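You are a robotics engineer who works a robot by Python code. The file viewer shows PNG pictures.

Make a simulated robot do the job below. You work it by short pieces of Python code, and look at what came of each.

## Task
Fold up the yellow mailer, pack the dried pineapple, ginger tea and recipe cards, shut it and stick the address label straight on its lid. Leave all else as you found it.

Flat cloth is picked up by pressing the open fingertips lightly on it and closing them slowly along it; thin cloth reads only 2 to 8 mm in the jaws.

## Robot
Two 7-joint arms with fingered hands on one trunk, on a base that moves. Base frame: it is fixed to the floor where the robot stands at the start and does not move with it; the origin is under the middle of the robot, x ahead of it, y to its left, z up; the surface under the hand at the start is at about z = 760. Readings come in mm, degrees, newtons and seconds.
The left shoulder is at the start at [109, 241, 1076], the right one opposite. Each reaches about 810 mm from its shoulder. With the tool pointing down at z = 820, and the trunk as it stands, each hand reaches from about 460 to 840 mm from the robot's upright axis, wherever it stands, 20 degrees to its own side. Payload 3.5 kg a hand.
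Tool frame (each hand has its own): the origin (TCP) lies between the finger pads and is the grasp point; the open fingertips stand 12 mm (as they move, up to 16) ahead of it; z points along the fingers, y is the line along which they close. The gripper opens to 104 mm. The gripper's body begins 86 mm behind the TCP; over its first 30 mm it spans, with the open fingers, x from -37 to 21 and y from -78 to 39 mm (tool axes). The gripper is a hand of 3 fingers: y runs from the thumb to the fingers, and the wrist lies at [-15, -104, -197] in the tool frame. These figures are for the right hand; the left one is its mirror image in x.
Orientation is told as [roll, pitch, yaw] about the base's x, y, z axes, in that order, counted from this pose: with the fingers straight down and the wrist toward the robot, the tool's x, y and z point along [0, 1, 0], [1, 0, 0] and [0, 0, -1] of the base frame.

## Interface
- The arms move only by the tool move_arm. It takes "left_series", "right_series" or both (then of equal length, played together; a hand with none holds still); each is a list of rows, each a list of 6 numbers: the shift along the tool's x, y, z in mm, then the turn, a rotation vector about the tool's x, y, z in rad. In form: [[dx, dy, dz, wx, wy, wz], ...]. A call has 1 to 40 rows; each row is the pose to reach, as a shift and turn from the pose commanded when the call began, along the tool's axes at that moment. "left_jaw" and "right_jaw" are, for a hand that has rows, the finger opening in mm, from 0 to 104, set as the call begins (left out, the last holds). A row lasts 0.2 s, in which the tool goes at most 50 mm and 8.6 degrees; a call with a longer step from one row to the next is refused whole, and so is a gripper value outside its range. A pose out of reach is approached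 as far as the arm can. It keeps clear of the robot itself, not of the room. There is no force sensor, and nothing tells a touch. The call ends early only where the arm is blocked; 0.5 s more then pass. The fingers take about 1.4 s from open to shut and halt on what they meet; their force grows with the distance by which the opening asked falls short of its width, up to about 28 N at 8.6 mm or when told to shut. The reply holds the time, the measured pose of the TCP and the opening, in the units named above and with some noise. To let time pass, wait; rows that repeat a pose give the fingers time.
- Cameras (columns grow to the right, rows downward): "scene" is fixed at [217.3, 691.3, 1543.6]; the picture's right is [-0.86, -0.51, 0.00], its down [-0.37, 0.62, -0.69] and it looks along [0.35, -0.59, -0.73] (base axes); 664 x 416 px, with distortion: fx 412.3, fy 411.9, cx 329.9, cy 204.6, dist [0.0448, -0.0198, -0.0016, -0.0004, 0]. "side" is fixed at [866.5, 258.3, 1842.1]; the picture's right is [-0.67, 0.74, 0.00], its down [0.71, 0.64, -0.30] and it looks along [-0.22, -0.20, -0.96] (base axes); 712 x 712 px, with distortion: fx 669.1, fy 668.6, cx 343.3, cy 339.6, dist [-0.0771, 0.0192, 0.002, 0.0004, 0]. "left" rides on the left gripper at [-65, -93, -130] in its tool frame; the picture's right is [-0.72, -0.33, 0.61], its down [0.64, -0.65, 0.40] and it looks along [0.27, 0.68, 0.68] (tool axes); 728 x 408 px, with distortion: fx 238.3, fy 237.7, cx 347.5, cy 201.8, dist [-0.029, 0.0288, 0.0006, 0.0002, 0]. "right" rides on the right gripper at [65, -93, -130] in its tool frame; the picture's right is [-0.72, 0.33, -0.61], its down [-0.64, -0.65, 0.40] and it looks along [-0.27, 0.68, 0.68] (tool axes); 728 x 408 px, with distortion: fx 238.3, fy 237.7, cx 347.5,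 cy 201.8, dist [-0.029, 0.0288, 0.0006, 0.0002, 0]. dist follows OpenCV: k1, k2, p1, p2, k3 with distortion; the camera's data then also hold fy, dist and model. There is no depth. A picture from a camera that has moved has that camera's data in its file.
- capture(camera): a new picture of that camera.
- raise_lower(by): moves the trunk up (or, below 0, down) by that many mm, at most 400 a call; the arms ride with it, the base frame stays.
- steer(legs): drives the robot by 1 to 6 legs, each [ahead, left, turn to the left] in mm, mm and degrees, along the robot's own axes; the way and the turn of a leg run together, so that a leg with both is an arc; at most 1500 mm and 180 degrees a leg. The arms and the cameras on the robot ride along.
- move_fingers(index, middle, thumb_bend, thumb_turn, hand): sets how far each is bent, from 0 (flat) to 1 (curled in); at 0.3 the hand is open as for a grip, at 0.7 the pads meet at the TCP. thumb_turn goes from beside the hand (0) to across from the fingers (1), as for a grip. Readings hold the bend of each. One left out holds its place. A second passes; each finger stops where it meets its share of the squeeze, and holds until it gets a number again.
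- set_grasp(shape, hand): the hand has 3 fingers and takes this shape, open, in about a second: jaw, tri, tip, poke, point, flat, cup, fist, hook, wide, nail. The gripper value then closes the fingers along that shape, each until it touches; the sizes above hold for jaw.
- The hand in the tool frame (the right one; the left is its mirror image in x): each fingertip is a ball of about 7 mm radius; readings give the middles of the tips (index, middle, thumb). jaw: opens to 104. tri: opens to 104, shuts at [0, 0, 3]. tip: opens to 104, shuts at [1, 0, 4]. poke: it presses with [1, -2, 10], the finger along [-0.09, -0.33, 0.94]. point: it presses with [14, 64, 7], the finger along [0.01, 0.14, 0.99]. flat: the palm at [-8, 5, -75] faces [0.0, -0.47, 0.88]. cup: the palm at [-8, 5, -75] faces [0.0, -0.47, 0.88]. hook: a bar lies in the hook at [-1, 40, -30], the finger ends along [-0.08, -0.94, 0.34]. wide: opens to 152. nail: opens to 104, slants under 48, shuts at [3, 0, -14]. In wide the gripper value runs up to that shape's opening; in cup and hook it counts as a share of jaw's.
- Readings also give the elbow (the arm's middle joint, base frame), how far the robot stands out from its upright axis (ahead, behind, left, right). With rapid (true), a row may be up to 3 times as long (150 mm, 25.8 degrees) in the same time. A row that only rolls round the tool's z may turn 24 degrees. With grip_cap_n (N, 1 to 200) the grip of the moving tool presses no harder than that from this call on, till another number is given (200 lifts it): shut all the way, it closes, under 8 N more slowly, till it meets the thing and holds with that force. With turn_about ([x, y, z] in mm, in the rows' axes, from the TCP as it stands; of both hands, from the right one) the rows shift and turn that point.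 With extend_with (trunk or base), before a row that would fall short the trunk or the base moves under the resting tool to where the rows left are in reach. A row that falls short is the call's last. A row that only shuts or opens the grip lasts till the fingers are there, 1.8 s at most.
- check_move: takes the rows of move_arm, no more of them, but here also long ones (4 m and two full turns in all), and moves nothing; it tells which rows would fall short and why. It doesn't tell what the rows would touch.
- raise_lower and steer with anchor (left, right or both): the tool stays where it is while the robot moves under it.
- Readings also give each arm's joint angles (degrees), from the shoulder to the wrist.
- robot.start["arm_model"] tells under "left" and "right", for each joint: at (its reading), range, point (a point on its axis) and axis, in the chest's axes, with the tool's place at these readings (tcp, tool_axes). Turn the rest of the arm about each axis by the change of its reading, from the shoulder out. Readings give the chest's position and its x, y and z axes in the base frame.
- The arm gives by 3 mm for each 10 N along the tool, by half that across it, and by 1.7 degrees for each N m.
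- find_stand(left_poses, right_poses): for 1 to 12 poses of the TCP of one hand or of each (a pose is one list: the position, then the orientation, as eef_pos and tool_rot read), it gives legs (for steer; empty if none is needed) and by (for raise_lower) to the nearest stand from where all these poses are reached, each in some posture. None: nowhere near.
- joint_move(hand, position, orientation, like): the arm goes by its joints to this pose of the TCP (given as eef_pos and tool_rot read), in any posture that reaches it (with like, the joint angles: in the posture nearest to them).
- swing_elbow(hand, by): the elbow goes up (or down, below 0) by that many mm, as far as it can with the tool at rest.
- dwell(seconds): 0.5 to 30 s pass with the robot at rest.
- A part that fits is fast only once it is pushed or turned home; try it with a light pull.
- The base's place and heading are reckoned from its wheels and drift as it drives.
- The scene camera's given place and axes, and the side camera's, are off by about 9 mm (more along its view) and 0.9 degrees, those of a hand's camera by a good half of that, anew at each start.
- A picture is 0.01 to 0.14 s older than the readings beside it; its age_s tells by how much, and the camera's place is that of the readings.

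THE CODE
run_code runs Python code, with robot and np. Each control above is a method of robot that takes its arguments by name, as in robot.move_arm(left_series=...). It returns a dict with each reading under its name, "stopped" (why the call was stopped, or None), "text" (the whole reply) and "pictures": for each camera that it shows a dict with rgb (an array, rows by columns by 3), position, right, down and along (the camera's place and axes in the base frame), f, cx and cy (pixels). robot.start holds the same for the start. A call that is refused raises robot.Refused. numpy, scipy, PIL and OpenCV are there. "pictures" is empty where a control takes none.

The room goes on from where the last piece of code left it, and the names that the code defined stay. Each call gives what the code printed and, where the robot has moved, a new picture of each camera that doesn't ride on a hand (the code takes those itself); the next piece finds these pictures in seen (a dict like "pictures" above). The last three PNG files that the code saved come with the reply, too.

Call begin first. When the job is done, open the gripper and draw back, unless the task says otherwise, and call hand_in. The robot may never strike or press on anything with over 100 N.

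Request:
begin()

```text
The code runs in /workdir/runs/start0.
clock: 0.0
left_eef_pos: [454.8, 282.0, 980.5]
left_tool_rot: [0.0, -0.1, 0.1]
left_grip_width: 103.5
left_shape: jaw
left_bend: [0.3, 0.3, 0.3, 0.97]
left_fingertips: [[-6.2, 57.6, 2.8], [10.8, 58.2, 4.1], [0.0, -59.0, 2.0]]
left_joint angles: [65.3, 54.1, -16.2, 136.7, 65.0, -115.0, 50.8]
left_elbow: [267.0, 480.3, 981.8]
right_eef_pos: [450.9, -141.9, 982.5]
right_tool_rot: [0.0, 0.0, 0.0]
right_grip_width: 103.7
right_shape: jaw
right_bend: [0.3, 0.3, 0.3, 0.97]
right_fingertips: [[6.4, 58.1, 2.9], [-10.4, 59.4, 3.9], [0.6, -58.7, 2.0]]
right_joint angles: [96.4, 37.9, -55.8, 135.7, 66.4, -115.2, 81.8]
right_elbow: [359.7, -409.7, 1056.7]
trunk travel left (down, up): [-175.0, 579.0]
robot x, y, heading: [-2.5, -1.0, 0.0]
stands out: [531.0, 240.0, 557.0, 480.0]
chest position: [89.3, 0.5, 1080.5]
chest axes: [[0.9685, 0.0, -0.2489], [0.0, 1.0, 0.0], [0.2489, 0.0, 0.9685]]
at 0 s; pictures: scene, side
```

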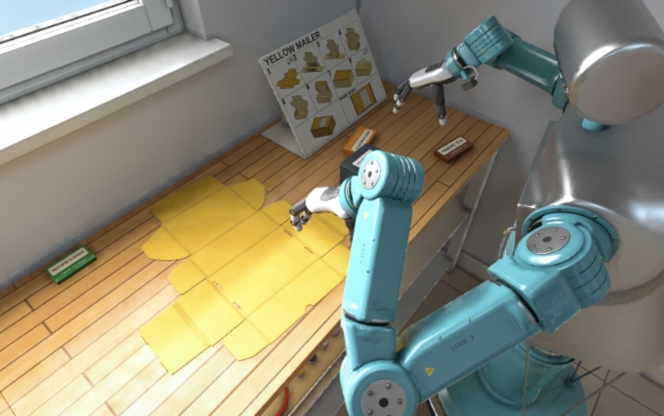

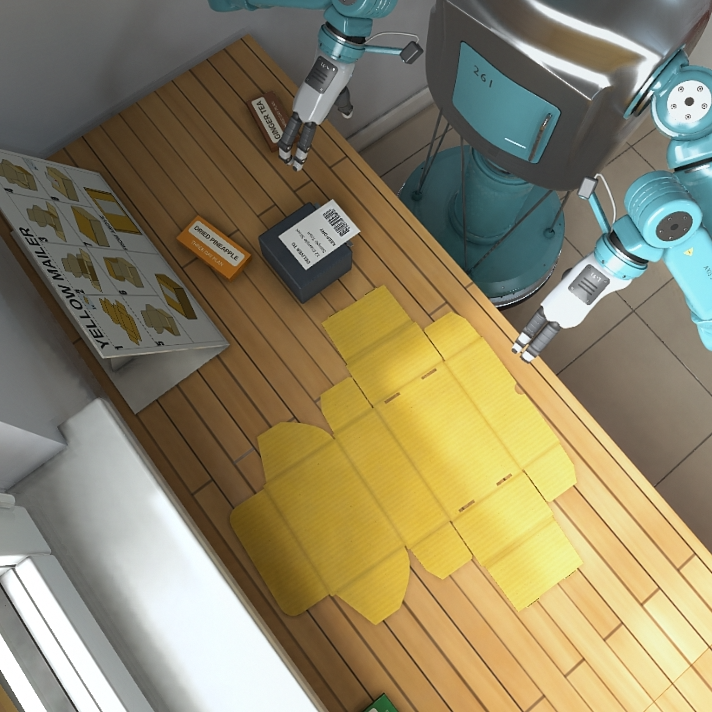

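```python
import numpy as np, cv2, time, os
from PIL import Image
print(robot.start.keys())
print({k:(v if k!='rgb' else v.shape) for k,v in robot.start['pictures']['side'].items()})
print(robot.start['arm_model'])
def save(name,img,s=1):
    im=Image.fromarray(img)
    if s!=1: im=im.resize((int(im.width*s),int(im.height*s)),Image.LANCZOS)
    im.save(name)
rl=robot.capture(camera='left'); rr=robot.capture(camera='right')
print(rl.keys()); print({k:(v if k!='rgb' else v.shape) for k,v in rl['pictures']['left'].items()})
save('l.png',rl['pictures']['left']['rgb'],1.5); save('r.png',rr['pictures']['right']['rgb'],1.5)
sc=robot.start['pictures']['scene']['rgb']
save('b.png',sc[0:170,240:410],6)
```

```text
dict_keys(['stopped', 'text', 'clock', 'left_eef_pos', 'left_tool_rot', 'left_grip_width', 'left_shape', 'left_bend', 'left_fingertips', 'left_joint angles', 'left_elbow', 'right_eef_pos', 'right_tool_rot', 'right_grip_width', 'right_shape', 'right_bend', 'right_fingertips', 'right_joint angles', 'right_elbow', 'trunk travel left (down, up)', 'robot x, y, heading', 'stands out', 'chest position', 'chest axes', 'pictures', 'arm_model'])
{'position': array([ 866.5,  258.3, 1842.1]), 'right': array([-0.6697,  0.7427,  0.    ]), 'down': array([ 0.7094,  0.6397, -0.2958]), 'along': array([-0.2197, -0.1981, -0.9553]), 'f': 669.1, 'cx': 343.3, 'cy': 339.6, 'fy': 668.6, 'dist': array([-0.0771,  0.0192,  0.002 ,  0.0004,  0.    ]), 'model': 'radial', 'age_s': 0.095, 'rgb': (712, 712, 3)}
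{'left': {'at': [65.28, 54.06, -16.22, 136.74, 65.01, -114.98, 50.75], 'range': [[-66.0, 170.0], [-23.0, 147.0], [-147.0, 147.0], [2.0, 144.0], [-164.0, 164.0], [-115.0, 115.0], [-172.0, 172.0]], 'point': [[20.0, 173.5, 0.0], [20.0, 240.5, 0.0], [68.2, 313.8, -22.2], [198.2, 480.0, -51.7], [223.9, 430.0, 23.1], [229.1, 297.1, 157.9], [272.1, 297.1, 123.6]], 'axis': [[0.0, -1.0, 0.0], [0.4182, 0.0, 0.9083], [-0.5332, -0.8096, 0.2455], [0.5893, -0.5636, -0.5788], [-0.0277, 0.702, -0.7117], [-0.4829, -0.6327, -0.6054], [-0.7817, -0.0001, 0.6236]], 'slides': [False, False, False, False, False, False, False], 'tcp': [379.4, 282.0, -7.2], 'tool_axes': [[-0.0001, 1.0, 0.0], [0.9685, 0.0001, 0.249], [0.249, 0.0, -0.9685]]}, 'right': {'at': [96.36, 37.94, -55.84, 135.74, 66.36, -115.17, 81.77], 'range': [[-66.0, 170.0], [-23.0, 147.0], [-147.0, 147.0], [2.0, 144.0], [-164.0, 164.0], [-115.0, 115.0], [-172.0, 172.0]], 'point': [[20.0, -173.5, 0.0], [20.0, -240.5, 0.0], [90.9, -296.1, 7.9], [269.2, -407.2, 44.0], [271.6, -326.3, 91.0], [223.9, -156.7, 160.3], [266.9, -156.7, 126.0]], 'axis': [[0.0, -1.0, 0.0], [0.1108, 0.0, -0.9938], [0.7838, -0.6148, 0.0874], [-0.4347, -0.4428, 0.7842], [-0.2518, 0.8958, 0.3662], [0.6177, -0.1425, 0.7734], [0.7814, 0.0001, -0.6241]], 'slides': [False, False, False, False, False, False, False], 'tcp': [374.0, -141.6, -4.8], 'tool_axes': [[-0.0005, 1.0, -0.0004], [0.9687, 0.0005, 0.2484], [0.2484, -0.0003, -0.9687]]}}
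dict_keys(['stopped', 'text', 'taken', 'pictures'])
{'position': array([ 362.6,  215.8, 1110.1]), 'right': array([-0.3265, -0.7201, -0.6123]), 'down': array([-0.6543,  0.6397, -0.4035]), 'along': array([ 0.6822,  0.2688, -0.68  ]), 'f': 238.3, 'cx': 347.5, 'cy': 201.8, 'fy': 237.7, 'dist': array([-0.029 ,  0.0288,  0.0006,  0.0002,  0.    ]), 'model': 'radial', 'age_s': 0.052, 'rgb': (408, 728, 3)}
at 0 s; pictures: l.png, r.png, b.png
```

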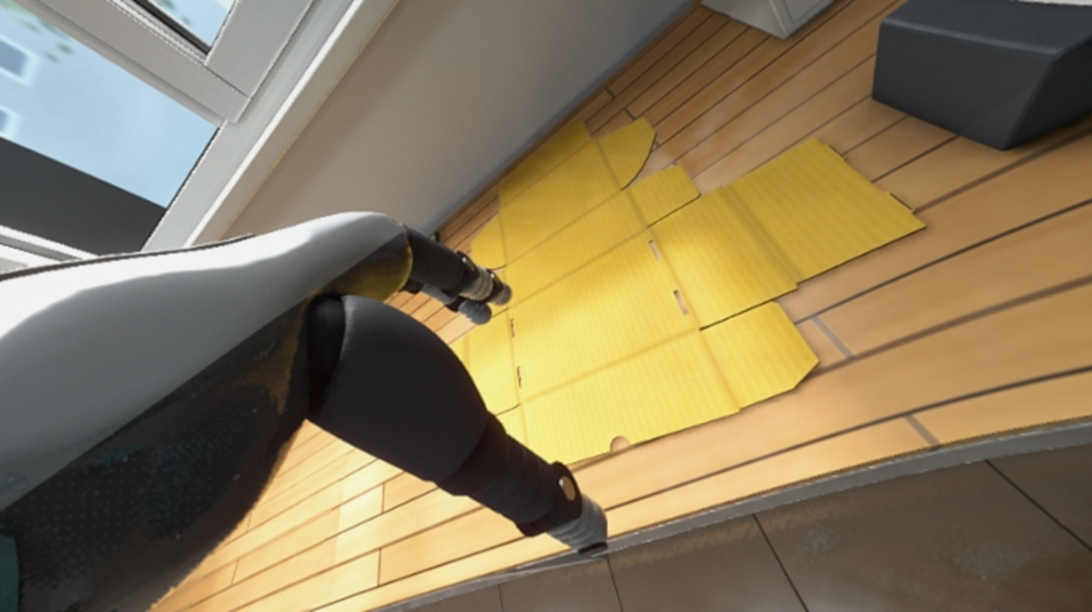

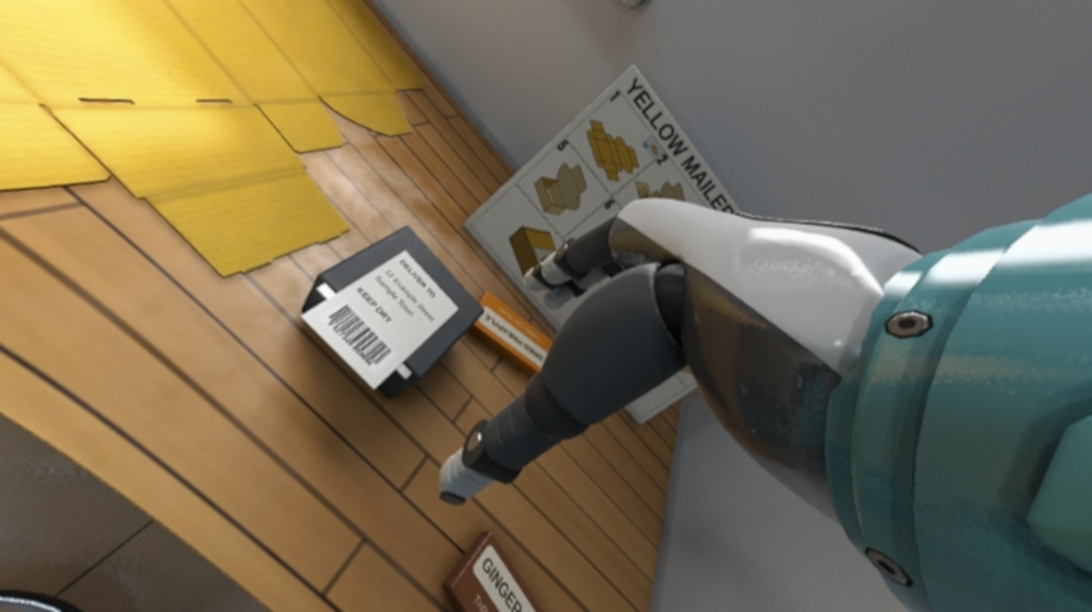

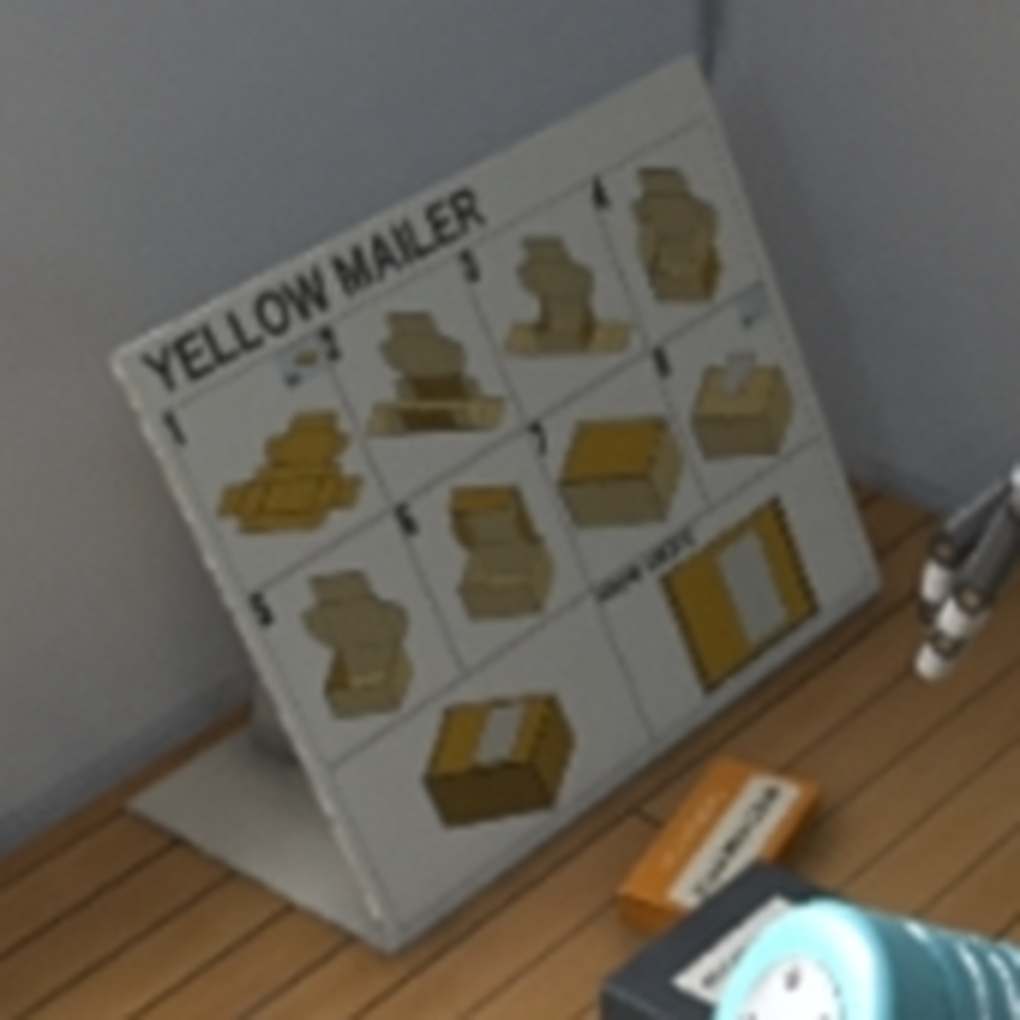

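```python
from scipy.spatial.transform import Rotation as Rot
def KD(p):
    K=np.array([[p['f'],0,p['cx']],[0,p.get('fy',p['f']),p['cy']],[0,0,1.]]); return K,np.array(p.get('dist',np.zeros(5)),float)
def camR(p):
    R=np.array([p['right'],p['down'],p['along']],float)
    U,_,Vt=np.linalg.svd(R); return U@Vt
def proj(p,P):
    P=np.atleast_2d(np.array(P,float)); K,D=KD(p)
    c=(P-np.array(p['position']))@camR(p).T
    x=c[:,0]/c[:,2]; y=c[:,1]/c[:,2]; r2=x*x+y*y
    f=1+D[0]*r2+D[1]*r2**2+D[4]*r2**3
    xd=x*f+2*D[2]*x*y+D[3]*(r2+2*x*x); yd=y*f+D[2]*(r2+2*y*y)+2*D[3]*x*y
    uv=np.c_[K[0,0]*xd+K[0,2],K[1,1]*yd+K[1,2]]
    uv[(c[:,2]<=1)|(r2>5)]=-1e4
    return uv
def ray(p,uv):
    K,D=KD(p); uv=np.array(uv,float).reshape(-1,1,2)
    n=cv2.undistortPointsIter(uv,K,D,None,None,(3,100,1e-9)).reshape(-1,2)
    d=np.c_[n,np.ones(len(n))]@camR(p)
    return d/np.linalg.norm(d,axis=1)[:,None]
def onz(p,uv,z):
    d=ray(p,uv); o=np.array(p['position']); t=(z-o[2])/d[:,2]
    return o+d*t[:,None]
def tri(obs):
    A=np.zeros((3,3)); b=np.zeros(3); L=[]
    for p,uv in obs:
        d=ray(p,uv)[0]; M=np.eye(3)-np.outer(d,d); A+=M; b+=M@p['position']; L.append((M,np.array(p['position'])))
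    X=np.linalg.solve(A,b); return X,[round(float(np.linalg.norm(M@(X-o))),1) for M,o in L]
def topdown(p,x0,x1,y0,y1,z,s=1.5,grid=50):
    # up = +x, left = +y
    W=int((y1-y0)*s); H=int((x1-x0)*s)
    ys=y1-(np.arange(W))/s; xs=x1-(np.arange(H))/s
    X,Y=np.meshgrid(xs,ys,indexing='ij')
    uv=proj(p,np.c_[X.ravel(),Y.ravel(),np.full(X.size,z)]).reshape(H,W,2).astype(np.float32)
    im=cv2.remap(p['rgb'],uv[...,0],uv[...,1],cv2.INTER_CUBIC)
    if grid:
        im=im.copy()
        for x in np.arange(np.ceil(x0/grid)*grid,x1,grid):
            r=int(round((x1-x)*s)); cv2.putText(im,str(int(x)),(2,r+4),0,0.4,(255,0,0),1)
            for y in np.arange(np.ceil(y0/grid)*grid,y1,grid):
                c=int(round((y1-y)*s)); cv2.drawMarker(im,(c,r),(0,0,255),cv2.MARKER_CROSS,5,1)
        for y in np.arange(np.ceil(y0/grid)*grid,y1,grid):
            c=int(round((y1-y)*s)); cv2.putText(im,str(int(y)),(c-12,12),0,0.4,(255,0,0),1)
    return im
S0=robot.start['pictures']
save('t1.png',topdown(S0['side'],330,1050,-450,750,760,1.2))
save('t2.png',topdown(S0['scene'],330,1050,-450,850,760,1.1))
save('t3.png',topdown(rl['pictures']['left'],330,1050,-450,750,760,1.2))
```

```text
at 0 s; pictures: t1.png, t2.png, t3.png
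```

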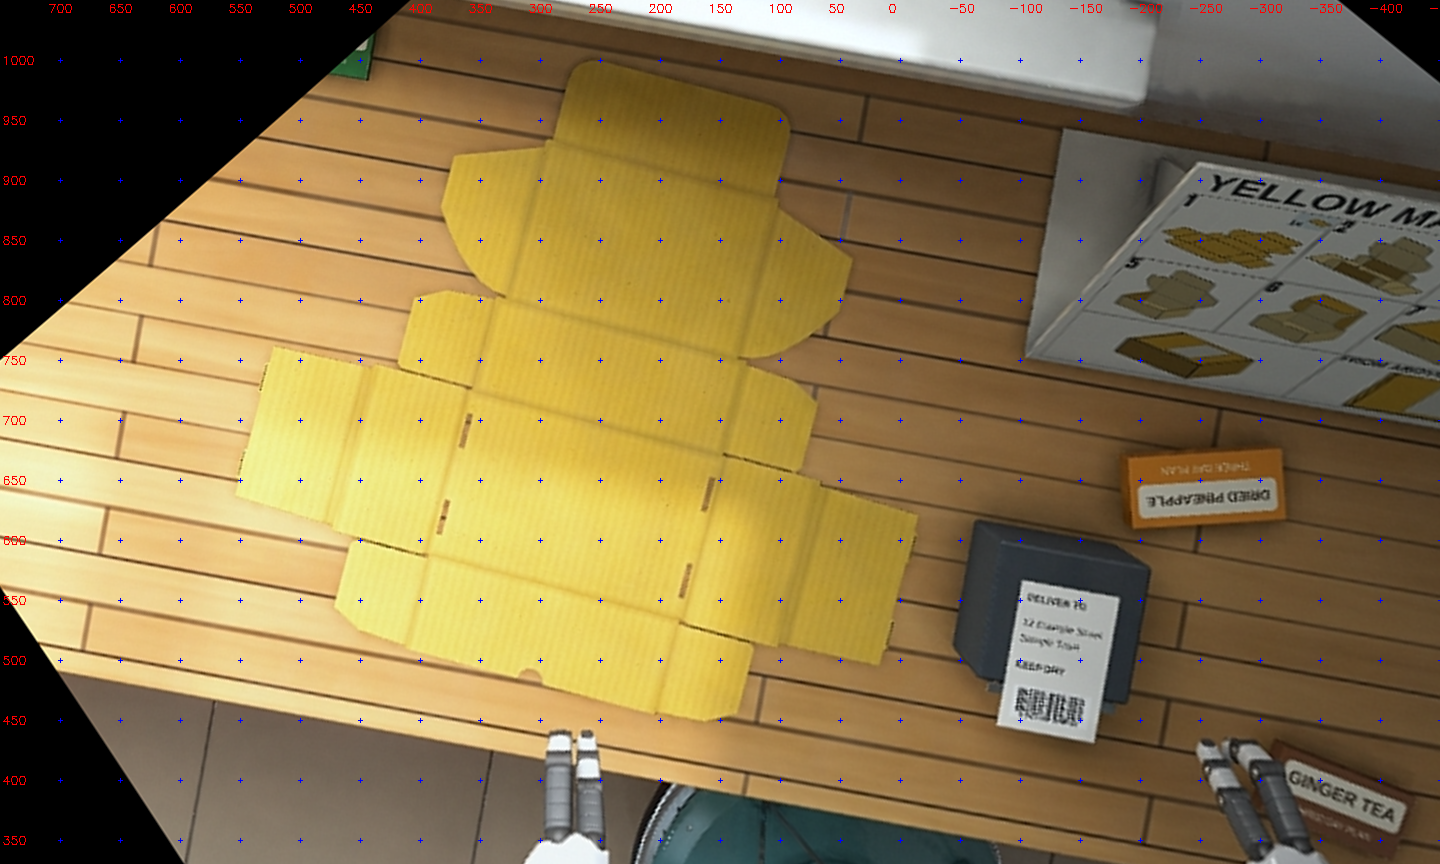

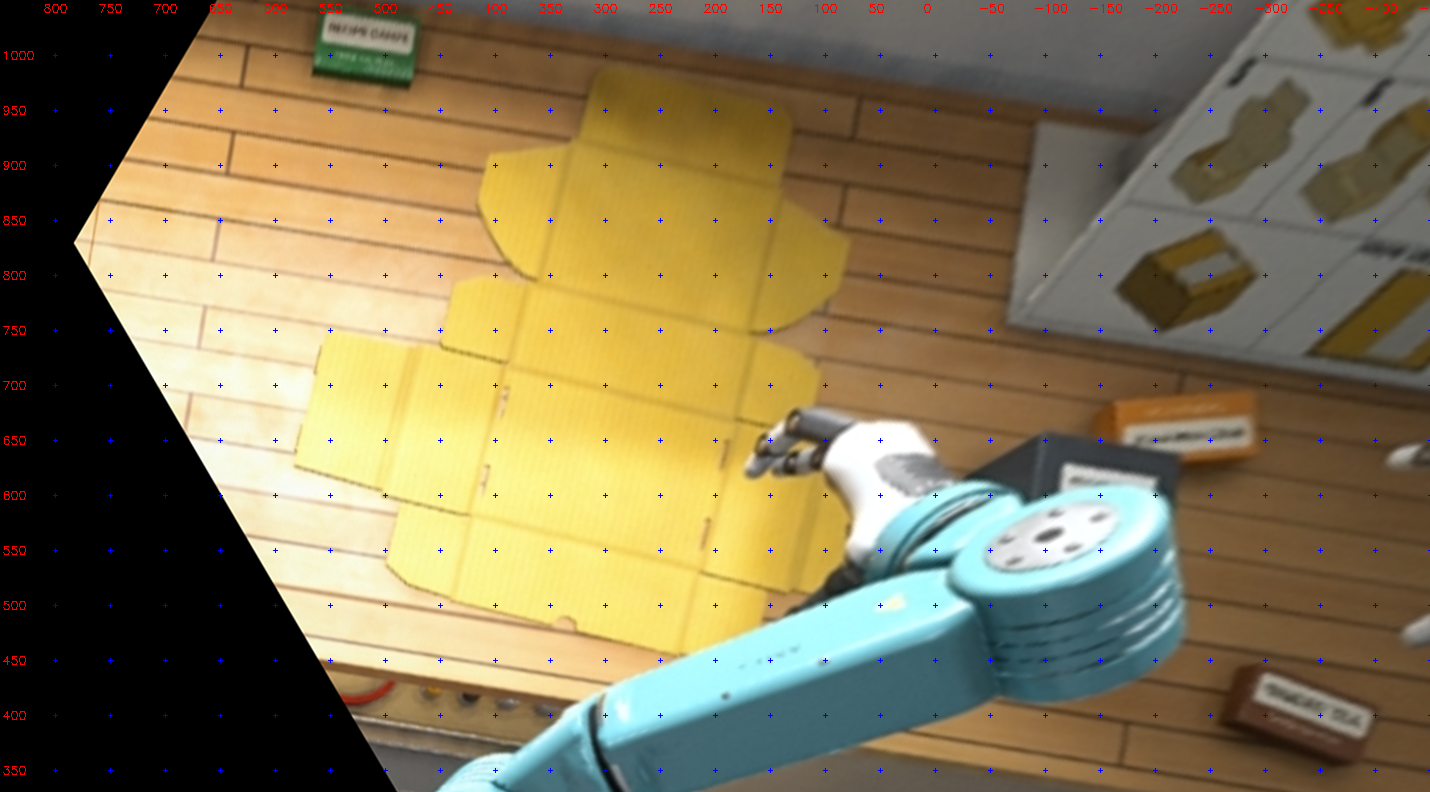

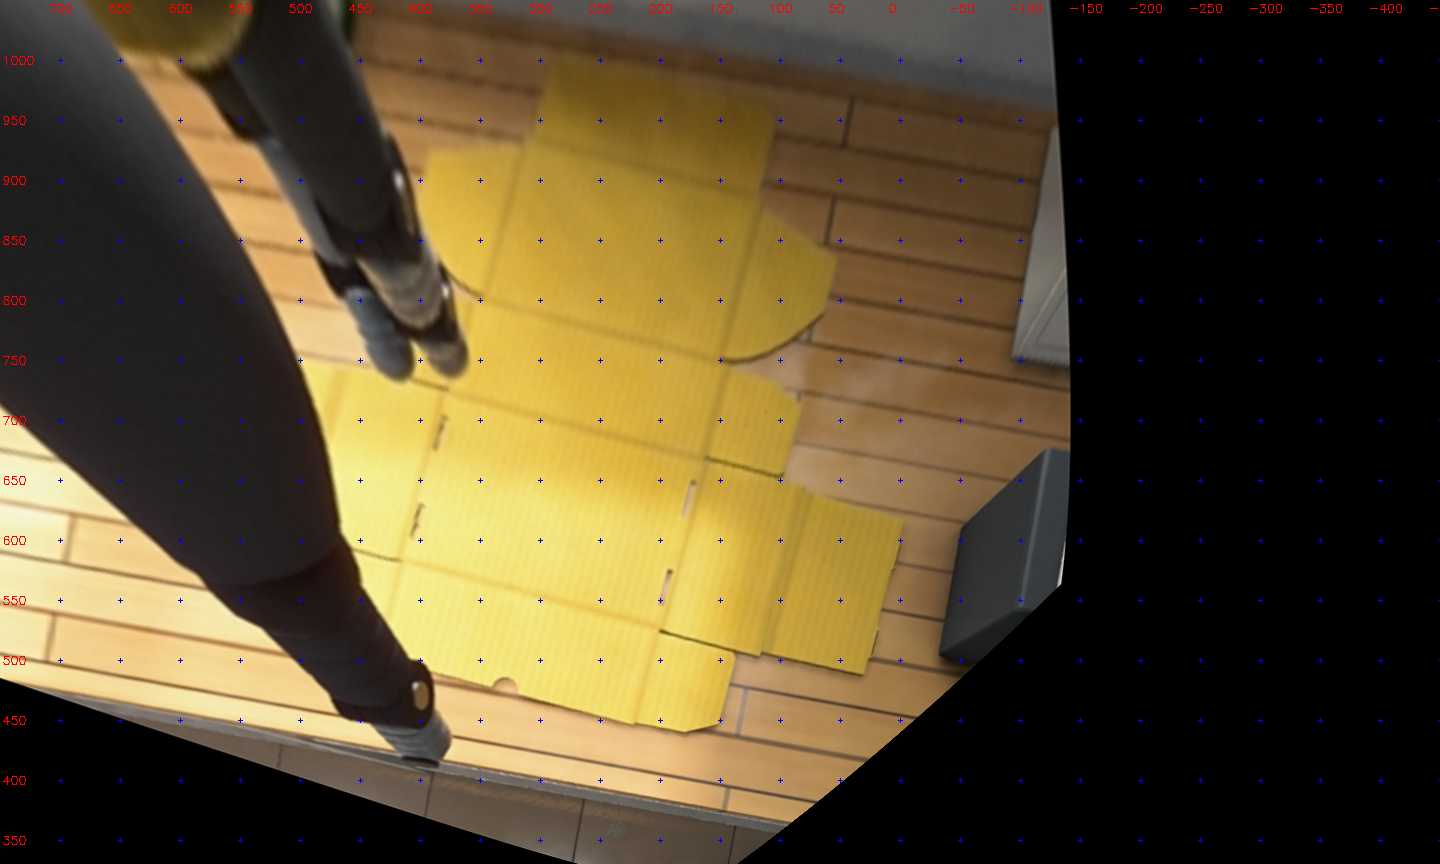

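```python
R0=np.array([[0,1,0],[1,0,0],[0,0,-1.]]).T
def rpy2R(r): return Rot.from_euler('xyz',r,degrees=True).as_matrix()@R0
def R2rpy(R): return Rot.from_matrix(R@R0.T).as_euler('xyz',degrees=True)
last=robot.start
cmd={}
def meas(h,r=None):
    r=r or last; return np.array(r[h+'_eef_pos'],float),rpy2R(r[h+'_tool_rot'])
def sync(h=None):
    for k in ([h] if h else ['left','right']): cmd[k]=meas(k)
sync()
def rel(h,poses,base=None):
    p0,Rr=base or cmd[h]
    return [list(map(float,np.r_[Rr.T@(np.array(p)-p0),Rot.from_matrix(Rr.T@R).as_rotvec()])) for p,R in poses]
def interp(a,b,n):
    rv=Rot.from_matrix(a[1].T@b[1]).as_rotvec()
    return [(a[0]+(np.array(b[0])-a[0])*t,a[1]@Rot.from_rotvec(rv*t).as_matrix()) for t in np.arange(1,n+1)/n]
def nsteps(a,b,v,w):
    return max(1,int(np.ceil(np.linalg.norm(np.array(b[0])-a[0])/v-1e-6)),int(np.ceil(np.degrees(Rot.from_matrix(a[1].T@b[1]).magnitude())/w-1e-6)))
def status(r=None,hands=('left','right')):
    r=r or last
    for h in hands:
        p,R=meas(h,r); e=p-cmd[h][0]; ea=np.degrees(Rot.from_matrix(R@cmd[h][1].T).magnitude())
        print(h,r[h+'_eef_pos'],r[h+'_tool_rot'],'w',r[h+'_grip_width'],'err',np.round(e,1),round(ea,1),'q',r[h+'_joint angles'])
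    print('t',r['clock'],'stopped',r['stopped'])
class Stop(Exception): pass
def play(L=None,Rr=None,lj=None,rj=None,strict=True,**kw):
    global last
    n=len(L or Rr)
    for i in range(0,n,40):
        a=dict(kw)
        if L: a['left_series']=rel('left',L[i:i+40])
        if Rr: a['right_series']=rel('right',Rr[i:i+40])
        if lj is not None and i==0: a['left_jaw']=lj
        if rj is not None and i==0: a['right_jaw']=rj
        last=robot.move_arm(**a)
        if L: cmd['left']=(np.array(L[i:i+40][-1][0],float),L[i:i+40][-1][1])
        if Rr: cmd['right']=(np.array(Rr[i:i+40][-1][0],float),Rr[i:i+40][-1][1])
        if last['stopped']:
            print('STOPPED',last['text'])
            if L: sync('left')
            if Rr: sync('right')
            if strict: raise Stop(last['stopped'])
            return last
    return last
def go(left=None,right=None,v=30,w=6,**kw):
    # each: list of poses (p,R) or one pose
    if left is not None and isinstance(left,tuple): left=[left]
    if right is not None and isinstance(right,tuple): right=[right]
    m=len(left or right); L=[];Rr=[]; a=cmd['left']; b=cmd['right']
    for i in range(m):
        n=1
        if left: n=max(n,nsteps(a,left[i],v,w))
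        if right: n=max(n,nsteps(b,right[i],v,w))
        if left: L+=interp(a,left[i],n); a=(np.array(left[i][0],float),left[i][1])
        if right: Rr+=interp(b,right[i],n); b=(np.array(right[i][0],float),right[i][1])
    return play(L or None,Rr or None,**kw)
def chk(h,poses):
    r=robot.check_move(**{h+'_series':rel(h,poses)}); return r['text']
def cap(c): return robot.capture(camera=c)['pictures'][c]
TL,e=tri([(S0['scene'],(258,59)),(S0['side'],(103,357))]); print(TL,e)
BL,e=tri([(S0['scene'],(305,158)),(S0['side'],(229,345))]); print(BL,e)
print(onz(S0['scene'],[(386,98),(305,158)],760))
# label top corners
print(tri([(S0['side'],(333,198)),(rr['pictures']['right'],(375/1.5,389/1.5))]))
print(tri([(S0['side'],(359,229)),(rr['pictures']['right'],(302/1.5,318/1.5))]))
print(chk('right',[(np.array([600,-300,1000.]),rpy2R([0,-40,0]))]))
```

```text
[ 911.35330754 -118.93226166 1008.0684783 ] [15.0, 15.0]
[761.55922547 -96.48334102 745.18290458] [14.1, 14.1]
[[ 691.67408299 -476.28958918  760.        ]
 [ 756.71968521  -67.46986208  760.        ]]
(array([ 462.44574233, -118.26105321,  846.24798255]), [9.2, 9.2])
(array([474.52596054, -48.09430692, 847.26887878]), [9.4, 9.4])
every row is in reach
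right fingertips at the last pose, as now bent (base frame): [[646.0, -294.0, 1036.0], [648.0, -311.0, 1036.0], [556.0, -300.0, 961.0]]
at 0 s; pictures: scene, side
```

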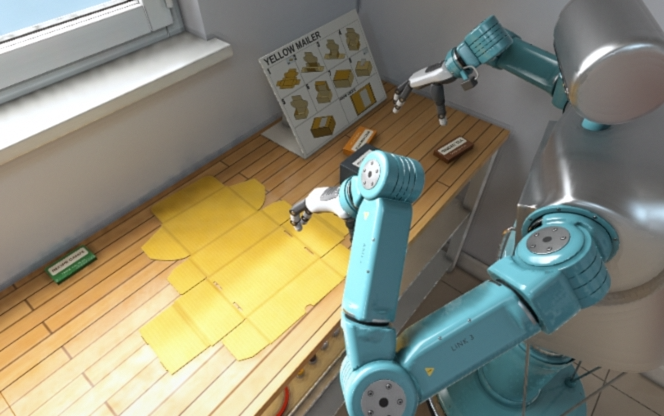

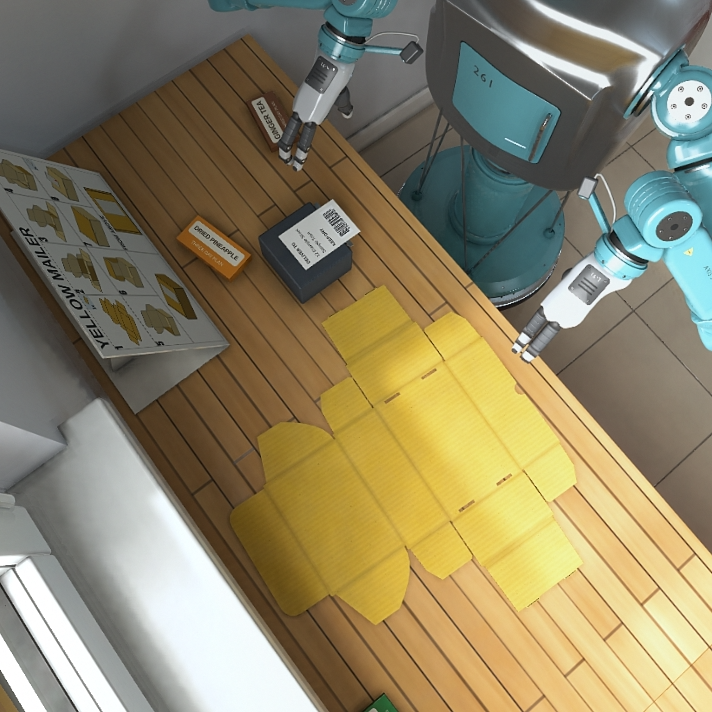

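```python
print(onz(S0['side'],[(245,35),(60,152),(712,560),(229,345)],760))
BLb=np.array([757,-97,757.]); ex=np.array([-0.157,-0.988,0]); up=np.array([911,-119,1008.])-BLb; up-=ex*(up@ex); Hb=np.linalg.norm(up); up/=Hb
nb=np.cross(ex,up); print(nb,Hb)
CAMOFF={'right':np.array([65,-93,-130.]),'left':np.array([-65,-93,-130.])}
def planeview(p,o,ex,ey,w,h,s):
    U,V=np.meshgrid(np.arange(int(w*s))/s,np.arange(int(h*s))/s)
    P=o+U.reshape(-1,1)*ex+V.reshape(-1,1)*ey
    uv=proj(p,P).reshape(U.shape+(2,)).astype(np.float32)
    return cv2.remap(p['rgb'],uv[...,0],uv[...,1],cv2.INTER_CUBIC)
Rv=rpy2R([0,-25,-20])
tgt=BLb+ex*100+up*190
cp=tgt+nb*235
tp=cp-Rv@CAMOFF['right']; print(tp,(tp-BLb)@nb)
print(chk('right',[(tp,Rv)]))
go(right=(tp,Rv),rj=0); status()
p=cap('right'); save('r.png',p['rgb'],1.5)
save('b.png',planeview(p,BLb+up*310-ex*10,ex,-up,420,320,3))
```

```text
[[ 272.04508259 -544.84138079  760.        ]
 [ 700.25082281 -615.75989791  760.        ]
 [ 498.10575503  708.71631417  760.        ]
 [ 754.28292362 -103.4325018   760.        ]]
[-0.83981721  0.13345274  0.52696339] 295.2880650567301
[ 751.38521792 -288.84515793  963.82319315] 88.10138068914453
every row is in reach
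right fingertips at the last pose, as now bent (base frame): [[804.0, -301.0, 986.0], [799.0, -318.0, 986.0], [702.0, -270.0, 938.0]]
left [454.7, 282.0, 980.7] [0.0, -0.1, 0.1] w 103.5 err [-0.1  0.   0.2] 0.0 q [65.4, 54.0, -16.2, 136.7, 65.1, -115.0, 50.8]
right [753.0, -288.6, 964.2] [0.0, -25.0, -19.7] w 20.6 err [1.6 0.2 0.4] 0.3 q [97.6, 39.1, -74.8, 83.5, 27.5, -71.8, 67.3]
t 3.0 stopped None
at 3 s; pictures: scene, side, r.png, b.png
```

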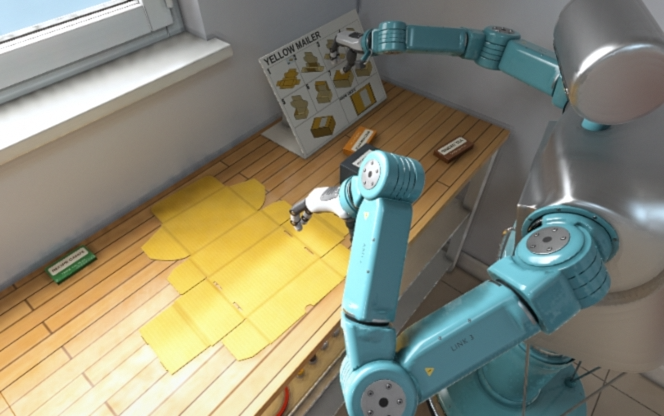

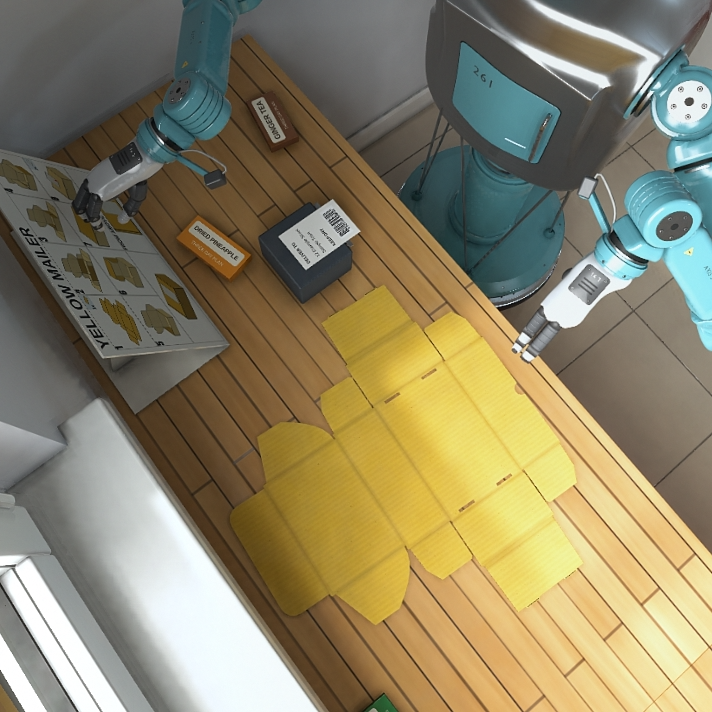

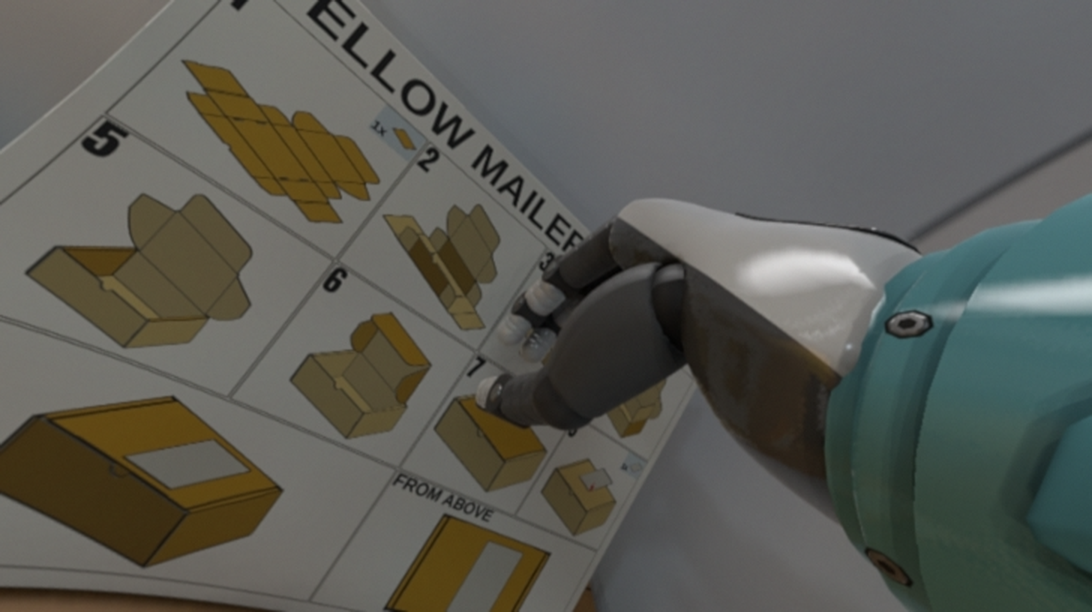

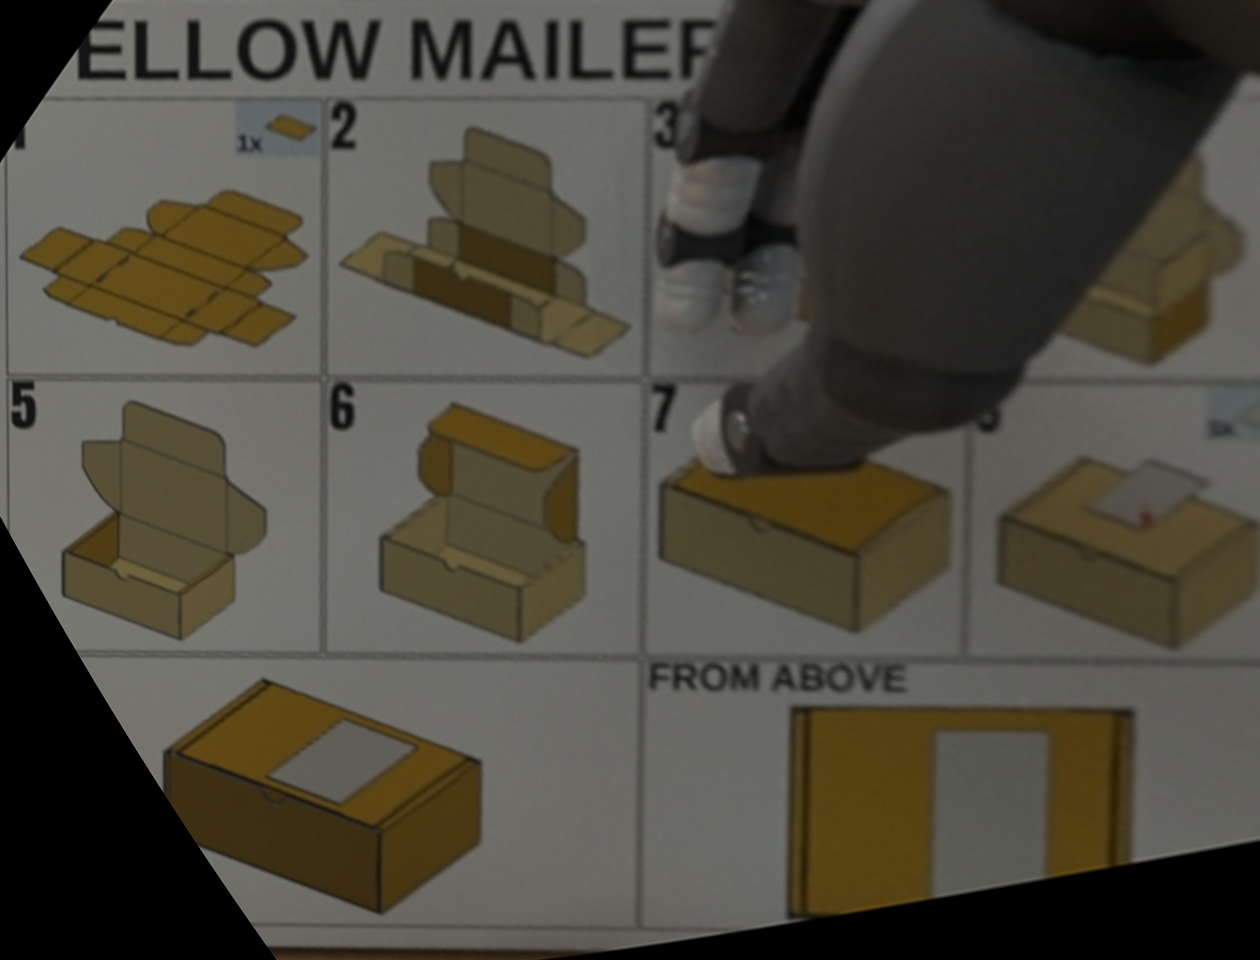

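```python
print(last['right_elbow'],last['right_fingertips'],last['right_bend'])
tp2=tp+ex*130+nb*5+up*10
go(right=(tp2,Rv)); status(); print(last['right_elbow'],last['right_fingertips'],last['right_bend'])
p=cap('right')
def gain(im,g): return np.clip(im.astype(float)*g,0,255).astype(np.uint8)
save('b.png',gain(planeview(p,BLb+up*310+ex*80,ex,-up,340,320,3.5),1.7))
go(right=(tp2+ex*30+nb*60-up*70,Rv))
p=cap('right')
save('b2.png',gain(planeview(p,BLb+up*310+ex*80,ex,-up,340,320,3.5),1.7))
```

```text
[360.7, -406.8, 1051.0] [[6.1, 14.2, 3.9], [-11.1, 15.6, 3.7], [-0.7, -20.4, 3.1]] [0.64, 0.63, 0.6, 1.0]
left [454.9, 282.2, 980.4] [0.0, -0.1, 0.1] w 103.5 err [ 0.1  0.2 -0.1] 0.0 q [65.4, 54.0, -16.2, 136.7, 65.1, -115.1, 50.8]
right [733.2, -418.9, 976.5] [0.1, -25.0, -19.7] w 0.0 err [ 1.2 -1.5  1.5] 0.4 q [96.8, 55.1, -71.8, 83.7, 36.0, -60.3, 55.9]
t 5.2 stopped None
[305.0, -470.6, 1061.2] [[6.2, 2.1, 3.8], [-11.4, 0.2, 1.7], [-0.9, -1.5, 1.6]] [0.71, 0.72, 0.74, 1.0]
STOPPED clock: 6.1
left_eef_pos: [455.2, 283.1, 979.6]
left_tool_rot: [-0.1, -0.1, 0.1]
left_grip_width: 103.5
left_shape: jaw
left_bend: [0.3, 0.3, 0.3, 0.97]
left_fingertips: [[-6.2, 57.6, 2.8], [10.8, 58.2, 4.1], [0.0, -59.0, 2.0]]
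left_joint angles: [65.4, 54.0, -16.2, 136.7, 65.1, -115.1, 50.8]
left_elbow: [271.8, 479.5, 979.8]
right_eef_pos: [706.5, -418.5, 967.3]
right_tool_rot: [0.1, -25.0, -19.7]
right_grip_width: 0.0
right_shape: jaw
right_bend: [0.71, 0.72, 0.74, 1.0]
right_fingertips: [[6.2, 2.1, 3.8], [-11.4, 0.2, 1.7], [-0.9, -1.5, 1.6]]
right_joint angles: [94.5, 60.0, -71.2, 91.8, 34.8, -62.0, 59.3]
right_elbow: [282.6, -487.6, 1054.0]
right joints allow a turn about the tool's z of: [110.0, -100.0]
trunk travel left (down, up): [-175.0, 579.0]
robot x, y, heading: [-2.5, -0.9, 0.0]
stands out: [732.0, 240.0, 557.0, 556.0]
chest position: [90.7, 0.6, 1080.5]
chest axes: [[0.9683, -0.0001, -0.2497], [-0.0001, 1.0, -0.001], [0.2497, 0.001, 0.9683]]
stopped in row 3 (right hand): the arm was blocked; the commanded pose is now the measured one
Traceback (most recent call last):
  File "code5", line 8, in <module>
    go(right=(tp2+ex*30+nb*60-up*70,Rv))
    ~~^^^^^^^^^^^^^^^^^^^^^^^^^^^^^^^^^^
  File "code3", line 57, in go
    return play(L or None,Rr or None,**kw)
  File "code3", line 43, in play
    if strict: raise Stop(last['stopped'])
               ^^^^^^^^^^^^^^^^^^^^^^^^^^^
Stop: stopped in row 3 (right hand): the arm was blocked; the commanded pose is now the measured one
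at 6 s; pictures: scene, side, b.png
```

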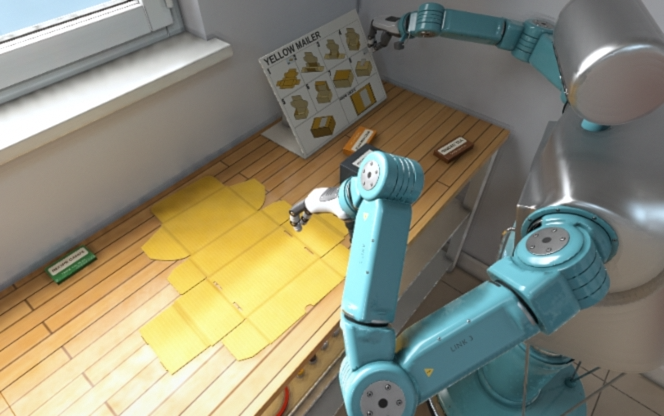

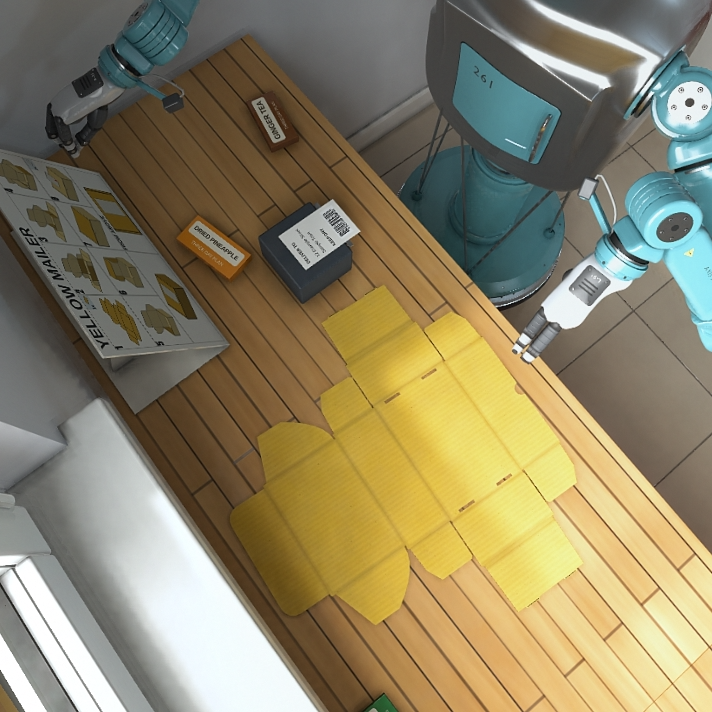

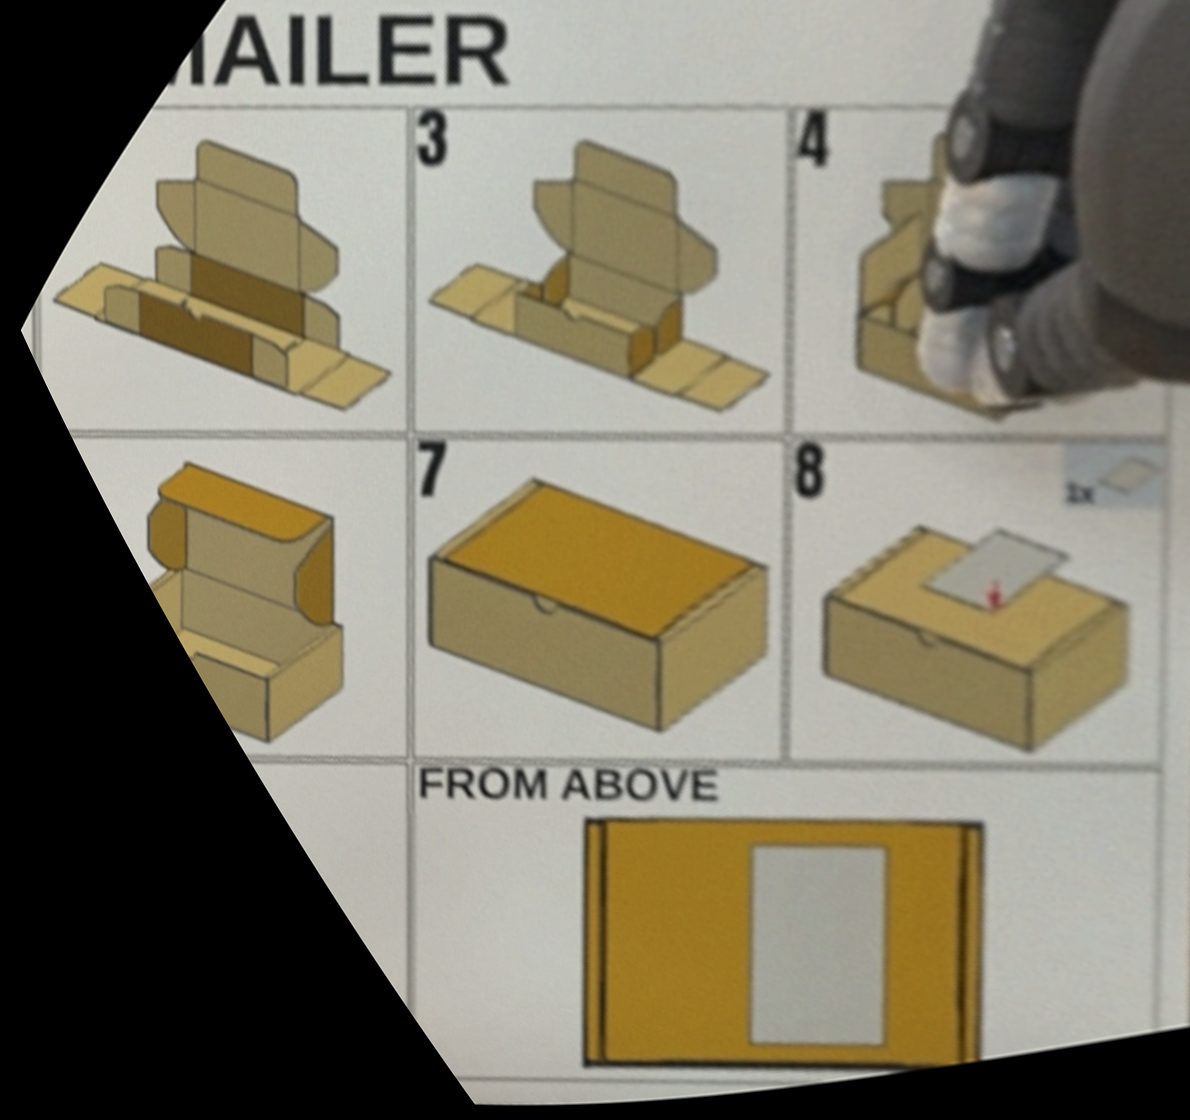

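```python
go(right=[(np.array([715,-370,975.]),Rv)],v=20); print(last['right_elbow'],last['stands out'])
go(right=[(np.array([700,-250,990.]),Rv)],v=25); print(last['right_elbow'],last['stands out'])
go(right=[(np.array([560,-120,1000.]),rpy2R([0,-10,0]))],v=25); print(last['right_elbow'],last['stands out'])
status()
```

```text
[307.8, -466.9, 1051.6] [740.0, 240.0, 556.0, 539.0]
[356.8, -416.3, 1055.9] [725.0, 240.0, 556.0, 487.0]
[373.5, -388.4, 1075.9] [599.0, 240.0, 556.0, 460.0]
left [455.7, 282.4, 979.5] [0.0, -0.1, 0.1] w 103.5 err [ 0.9  0.4 -1. ] 0.0 q [65.6, 54.0, -16.2, 136.7, 65.2, -115.2, 50.8]
right [561.6, -120.2, 999.4] [-0.3, -10.0, -0.2] w 0.0 err [ 1.6 -0.2 -0.6] 0.4 q [102.1, 34.6, -66.8, 118.4, 51.2, -100.3, 71.7]
t 11.0 stopped None
at 11 s; pictures: scene, side
```

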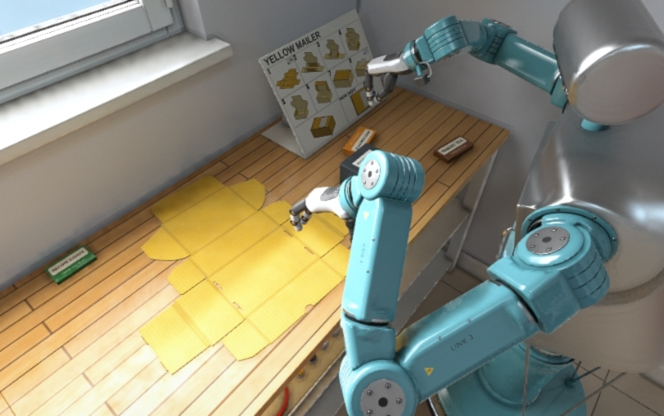

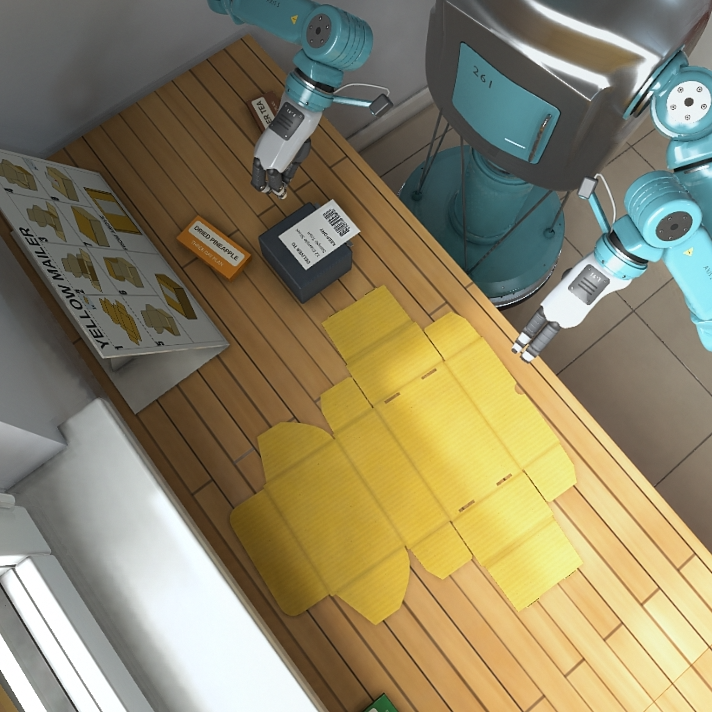

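```python
T=(np.array([480,420,1050.]),rpy2R([0,-25,70]))
print(chk('left',interp(cmd['left'],T,4)))
```

```text
every row is in reach
left fingertips at the last pose, as now bent (base frame): [[505.0, 469.0, 1071.0], [489.0, 476.0, 1070.0], [463.0, 371.0, 1023.0]]
at 11 s; pictures: scene, side
```

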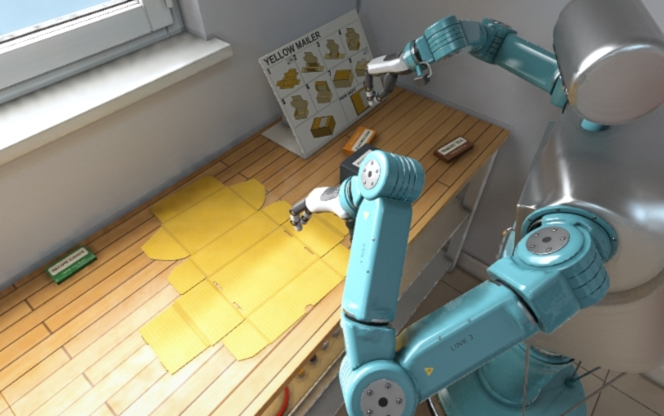

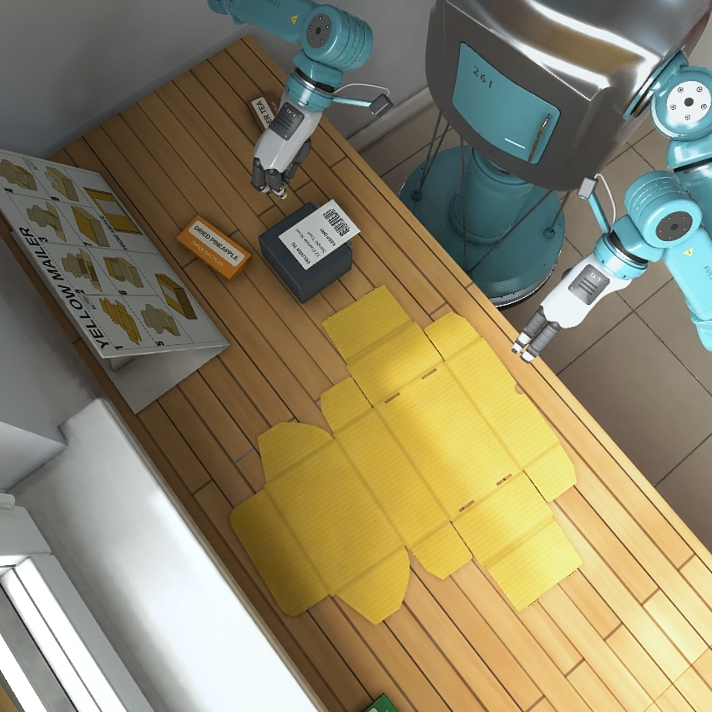

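```python
go(left=T,v=30,w=7); status()
p=cap('left'); save('l.png',p['rgb'],1.5); print(p['position'],p['along'],p['right'])
```

```text
left [480.5, 421.7, 1049.8] [0.1, -25.0, 70.0] w 103.5 err [ 0.5  1.7 -0.2] 0.1 q [160.7, 54.7, -132.9, 125.7, 66.0, -115.6, 118.9]
right [561.7, -120.2, 999.4] [-0.3, -10.0, -0.2] w 0.0 err [ 1.7 -0.2 -0.6] 0.4 q [102.4, 34.7, -66.9, 118.4, 51.4, -100.3, 71.8]
t 13.7 stopped None
[ 495.   267.9 1128.8] [ 0.0579  0.9435 -0.3264] [ 0.6626 -0.2808 -0.6944]
at 14 s; pictures: scene, side, l.png
```

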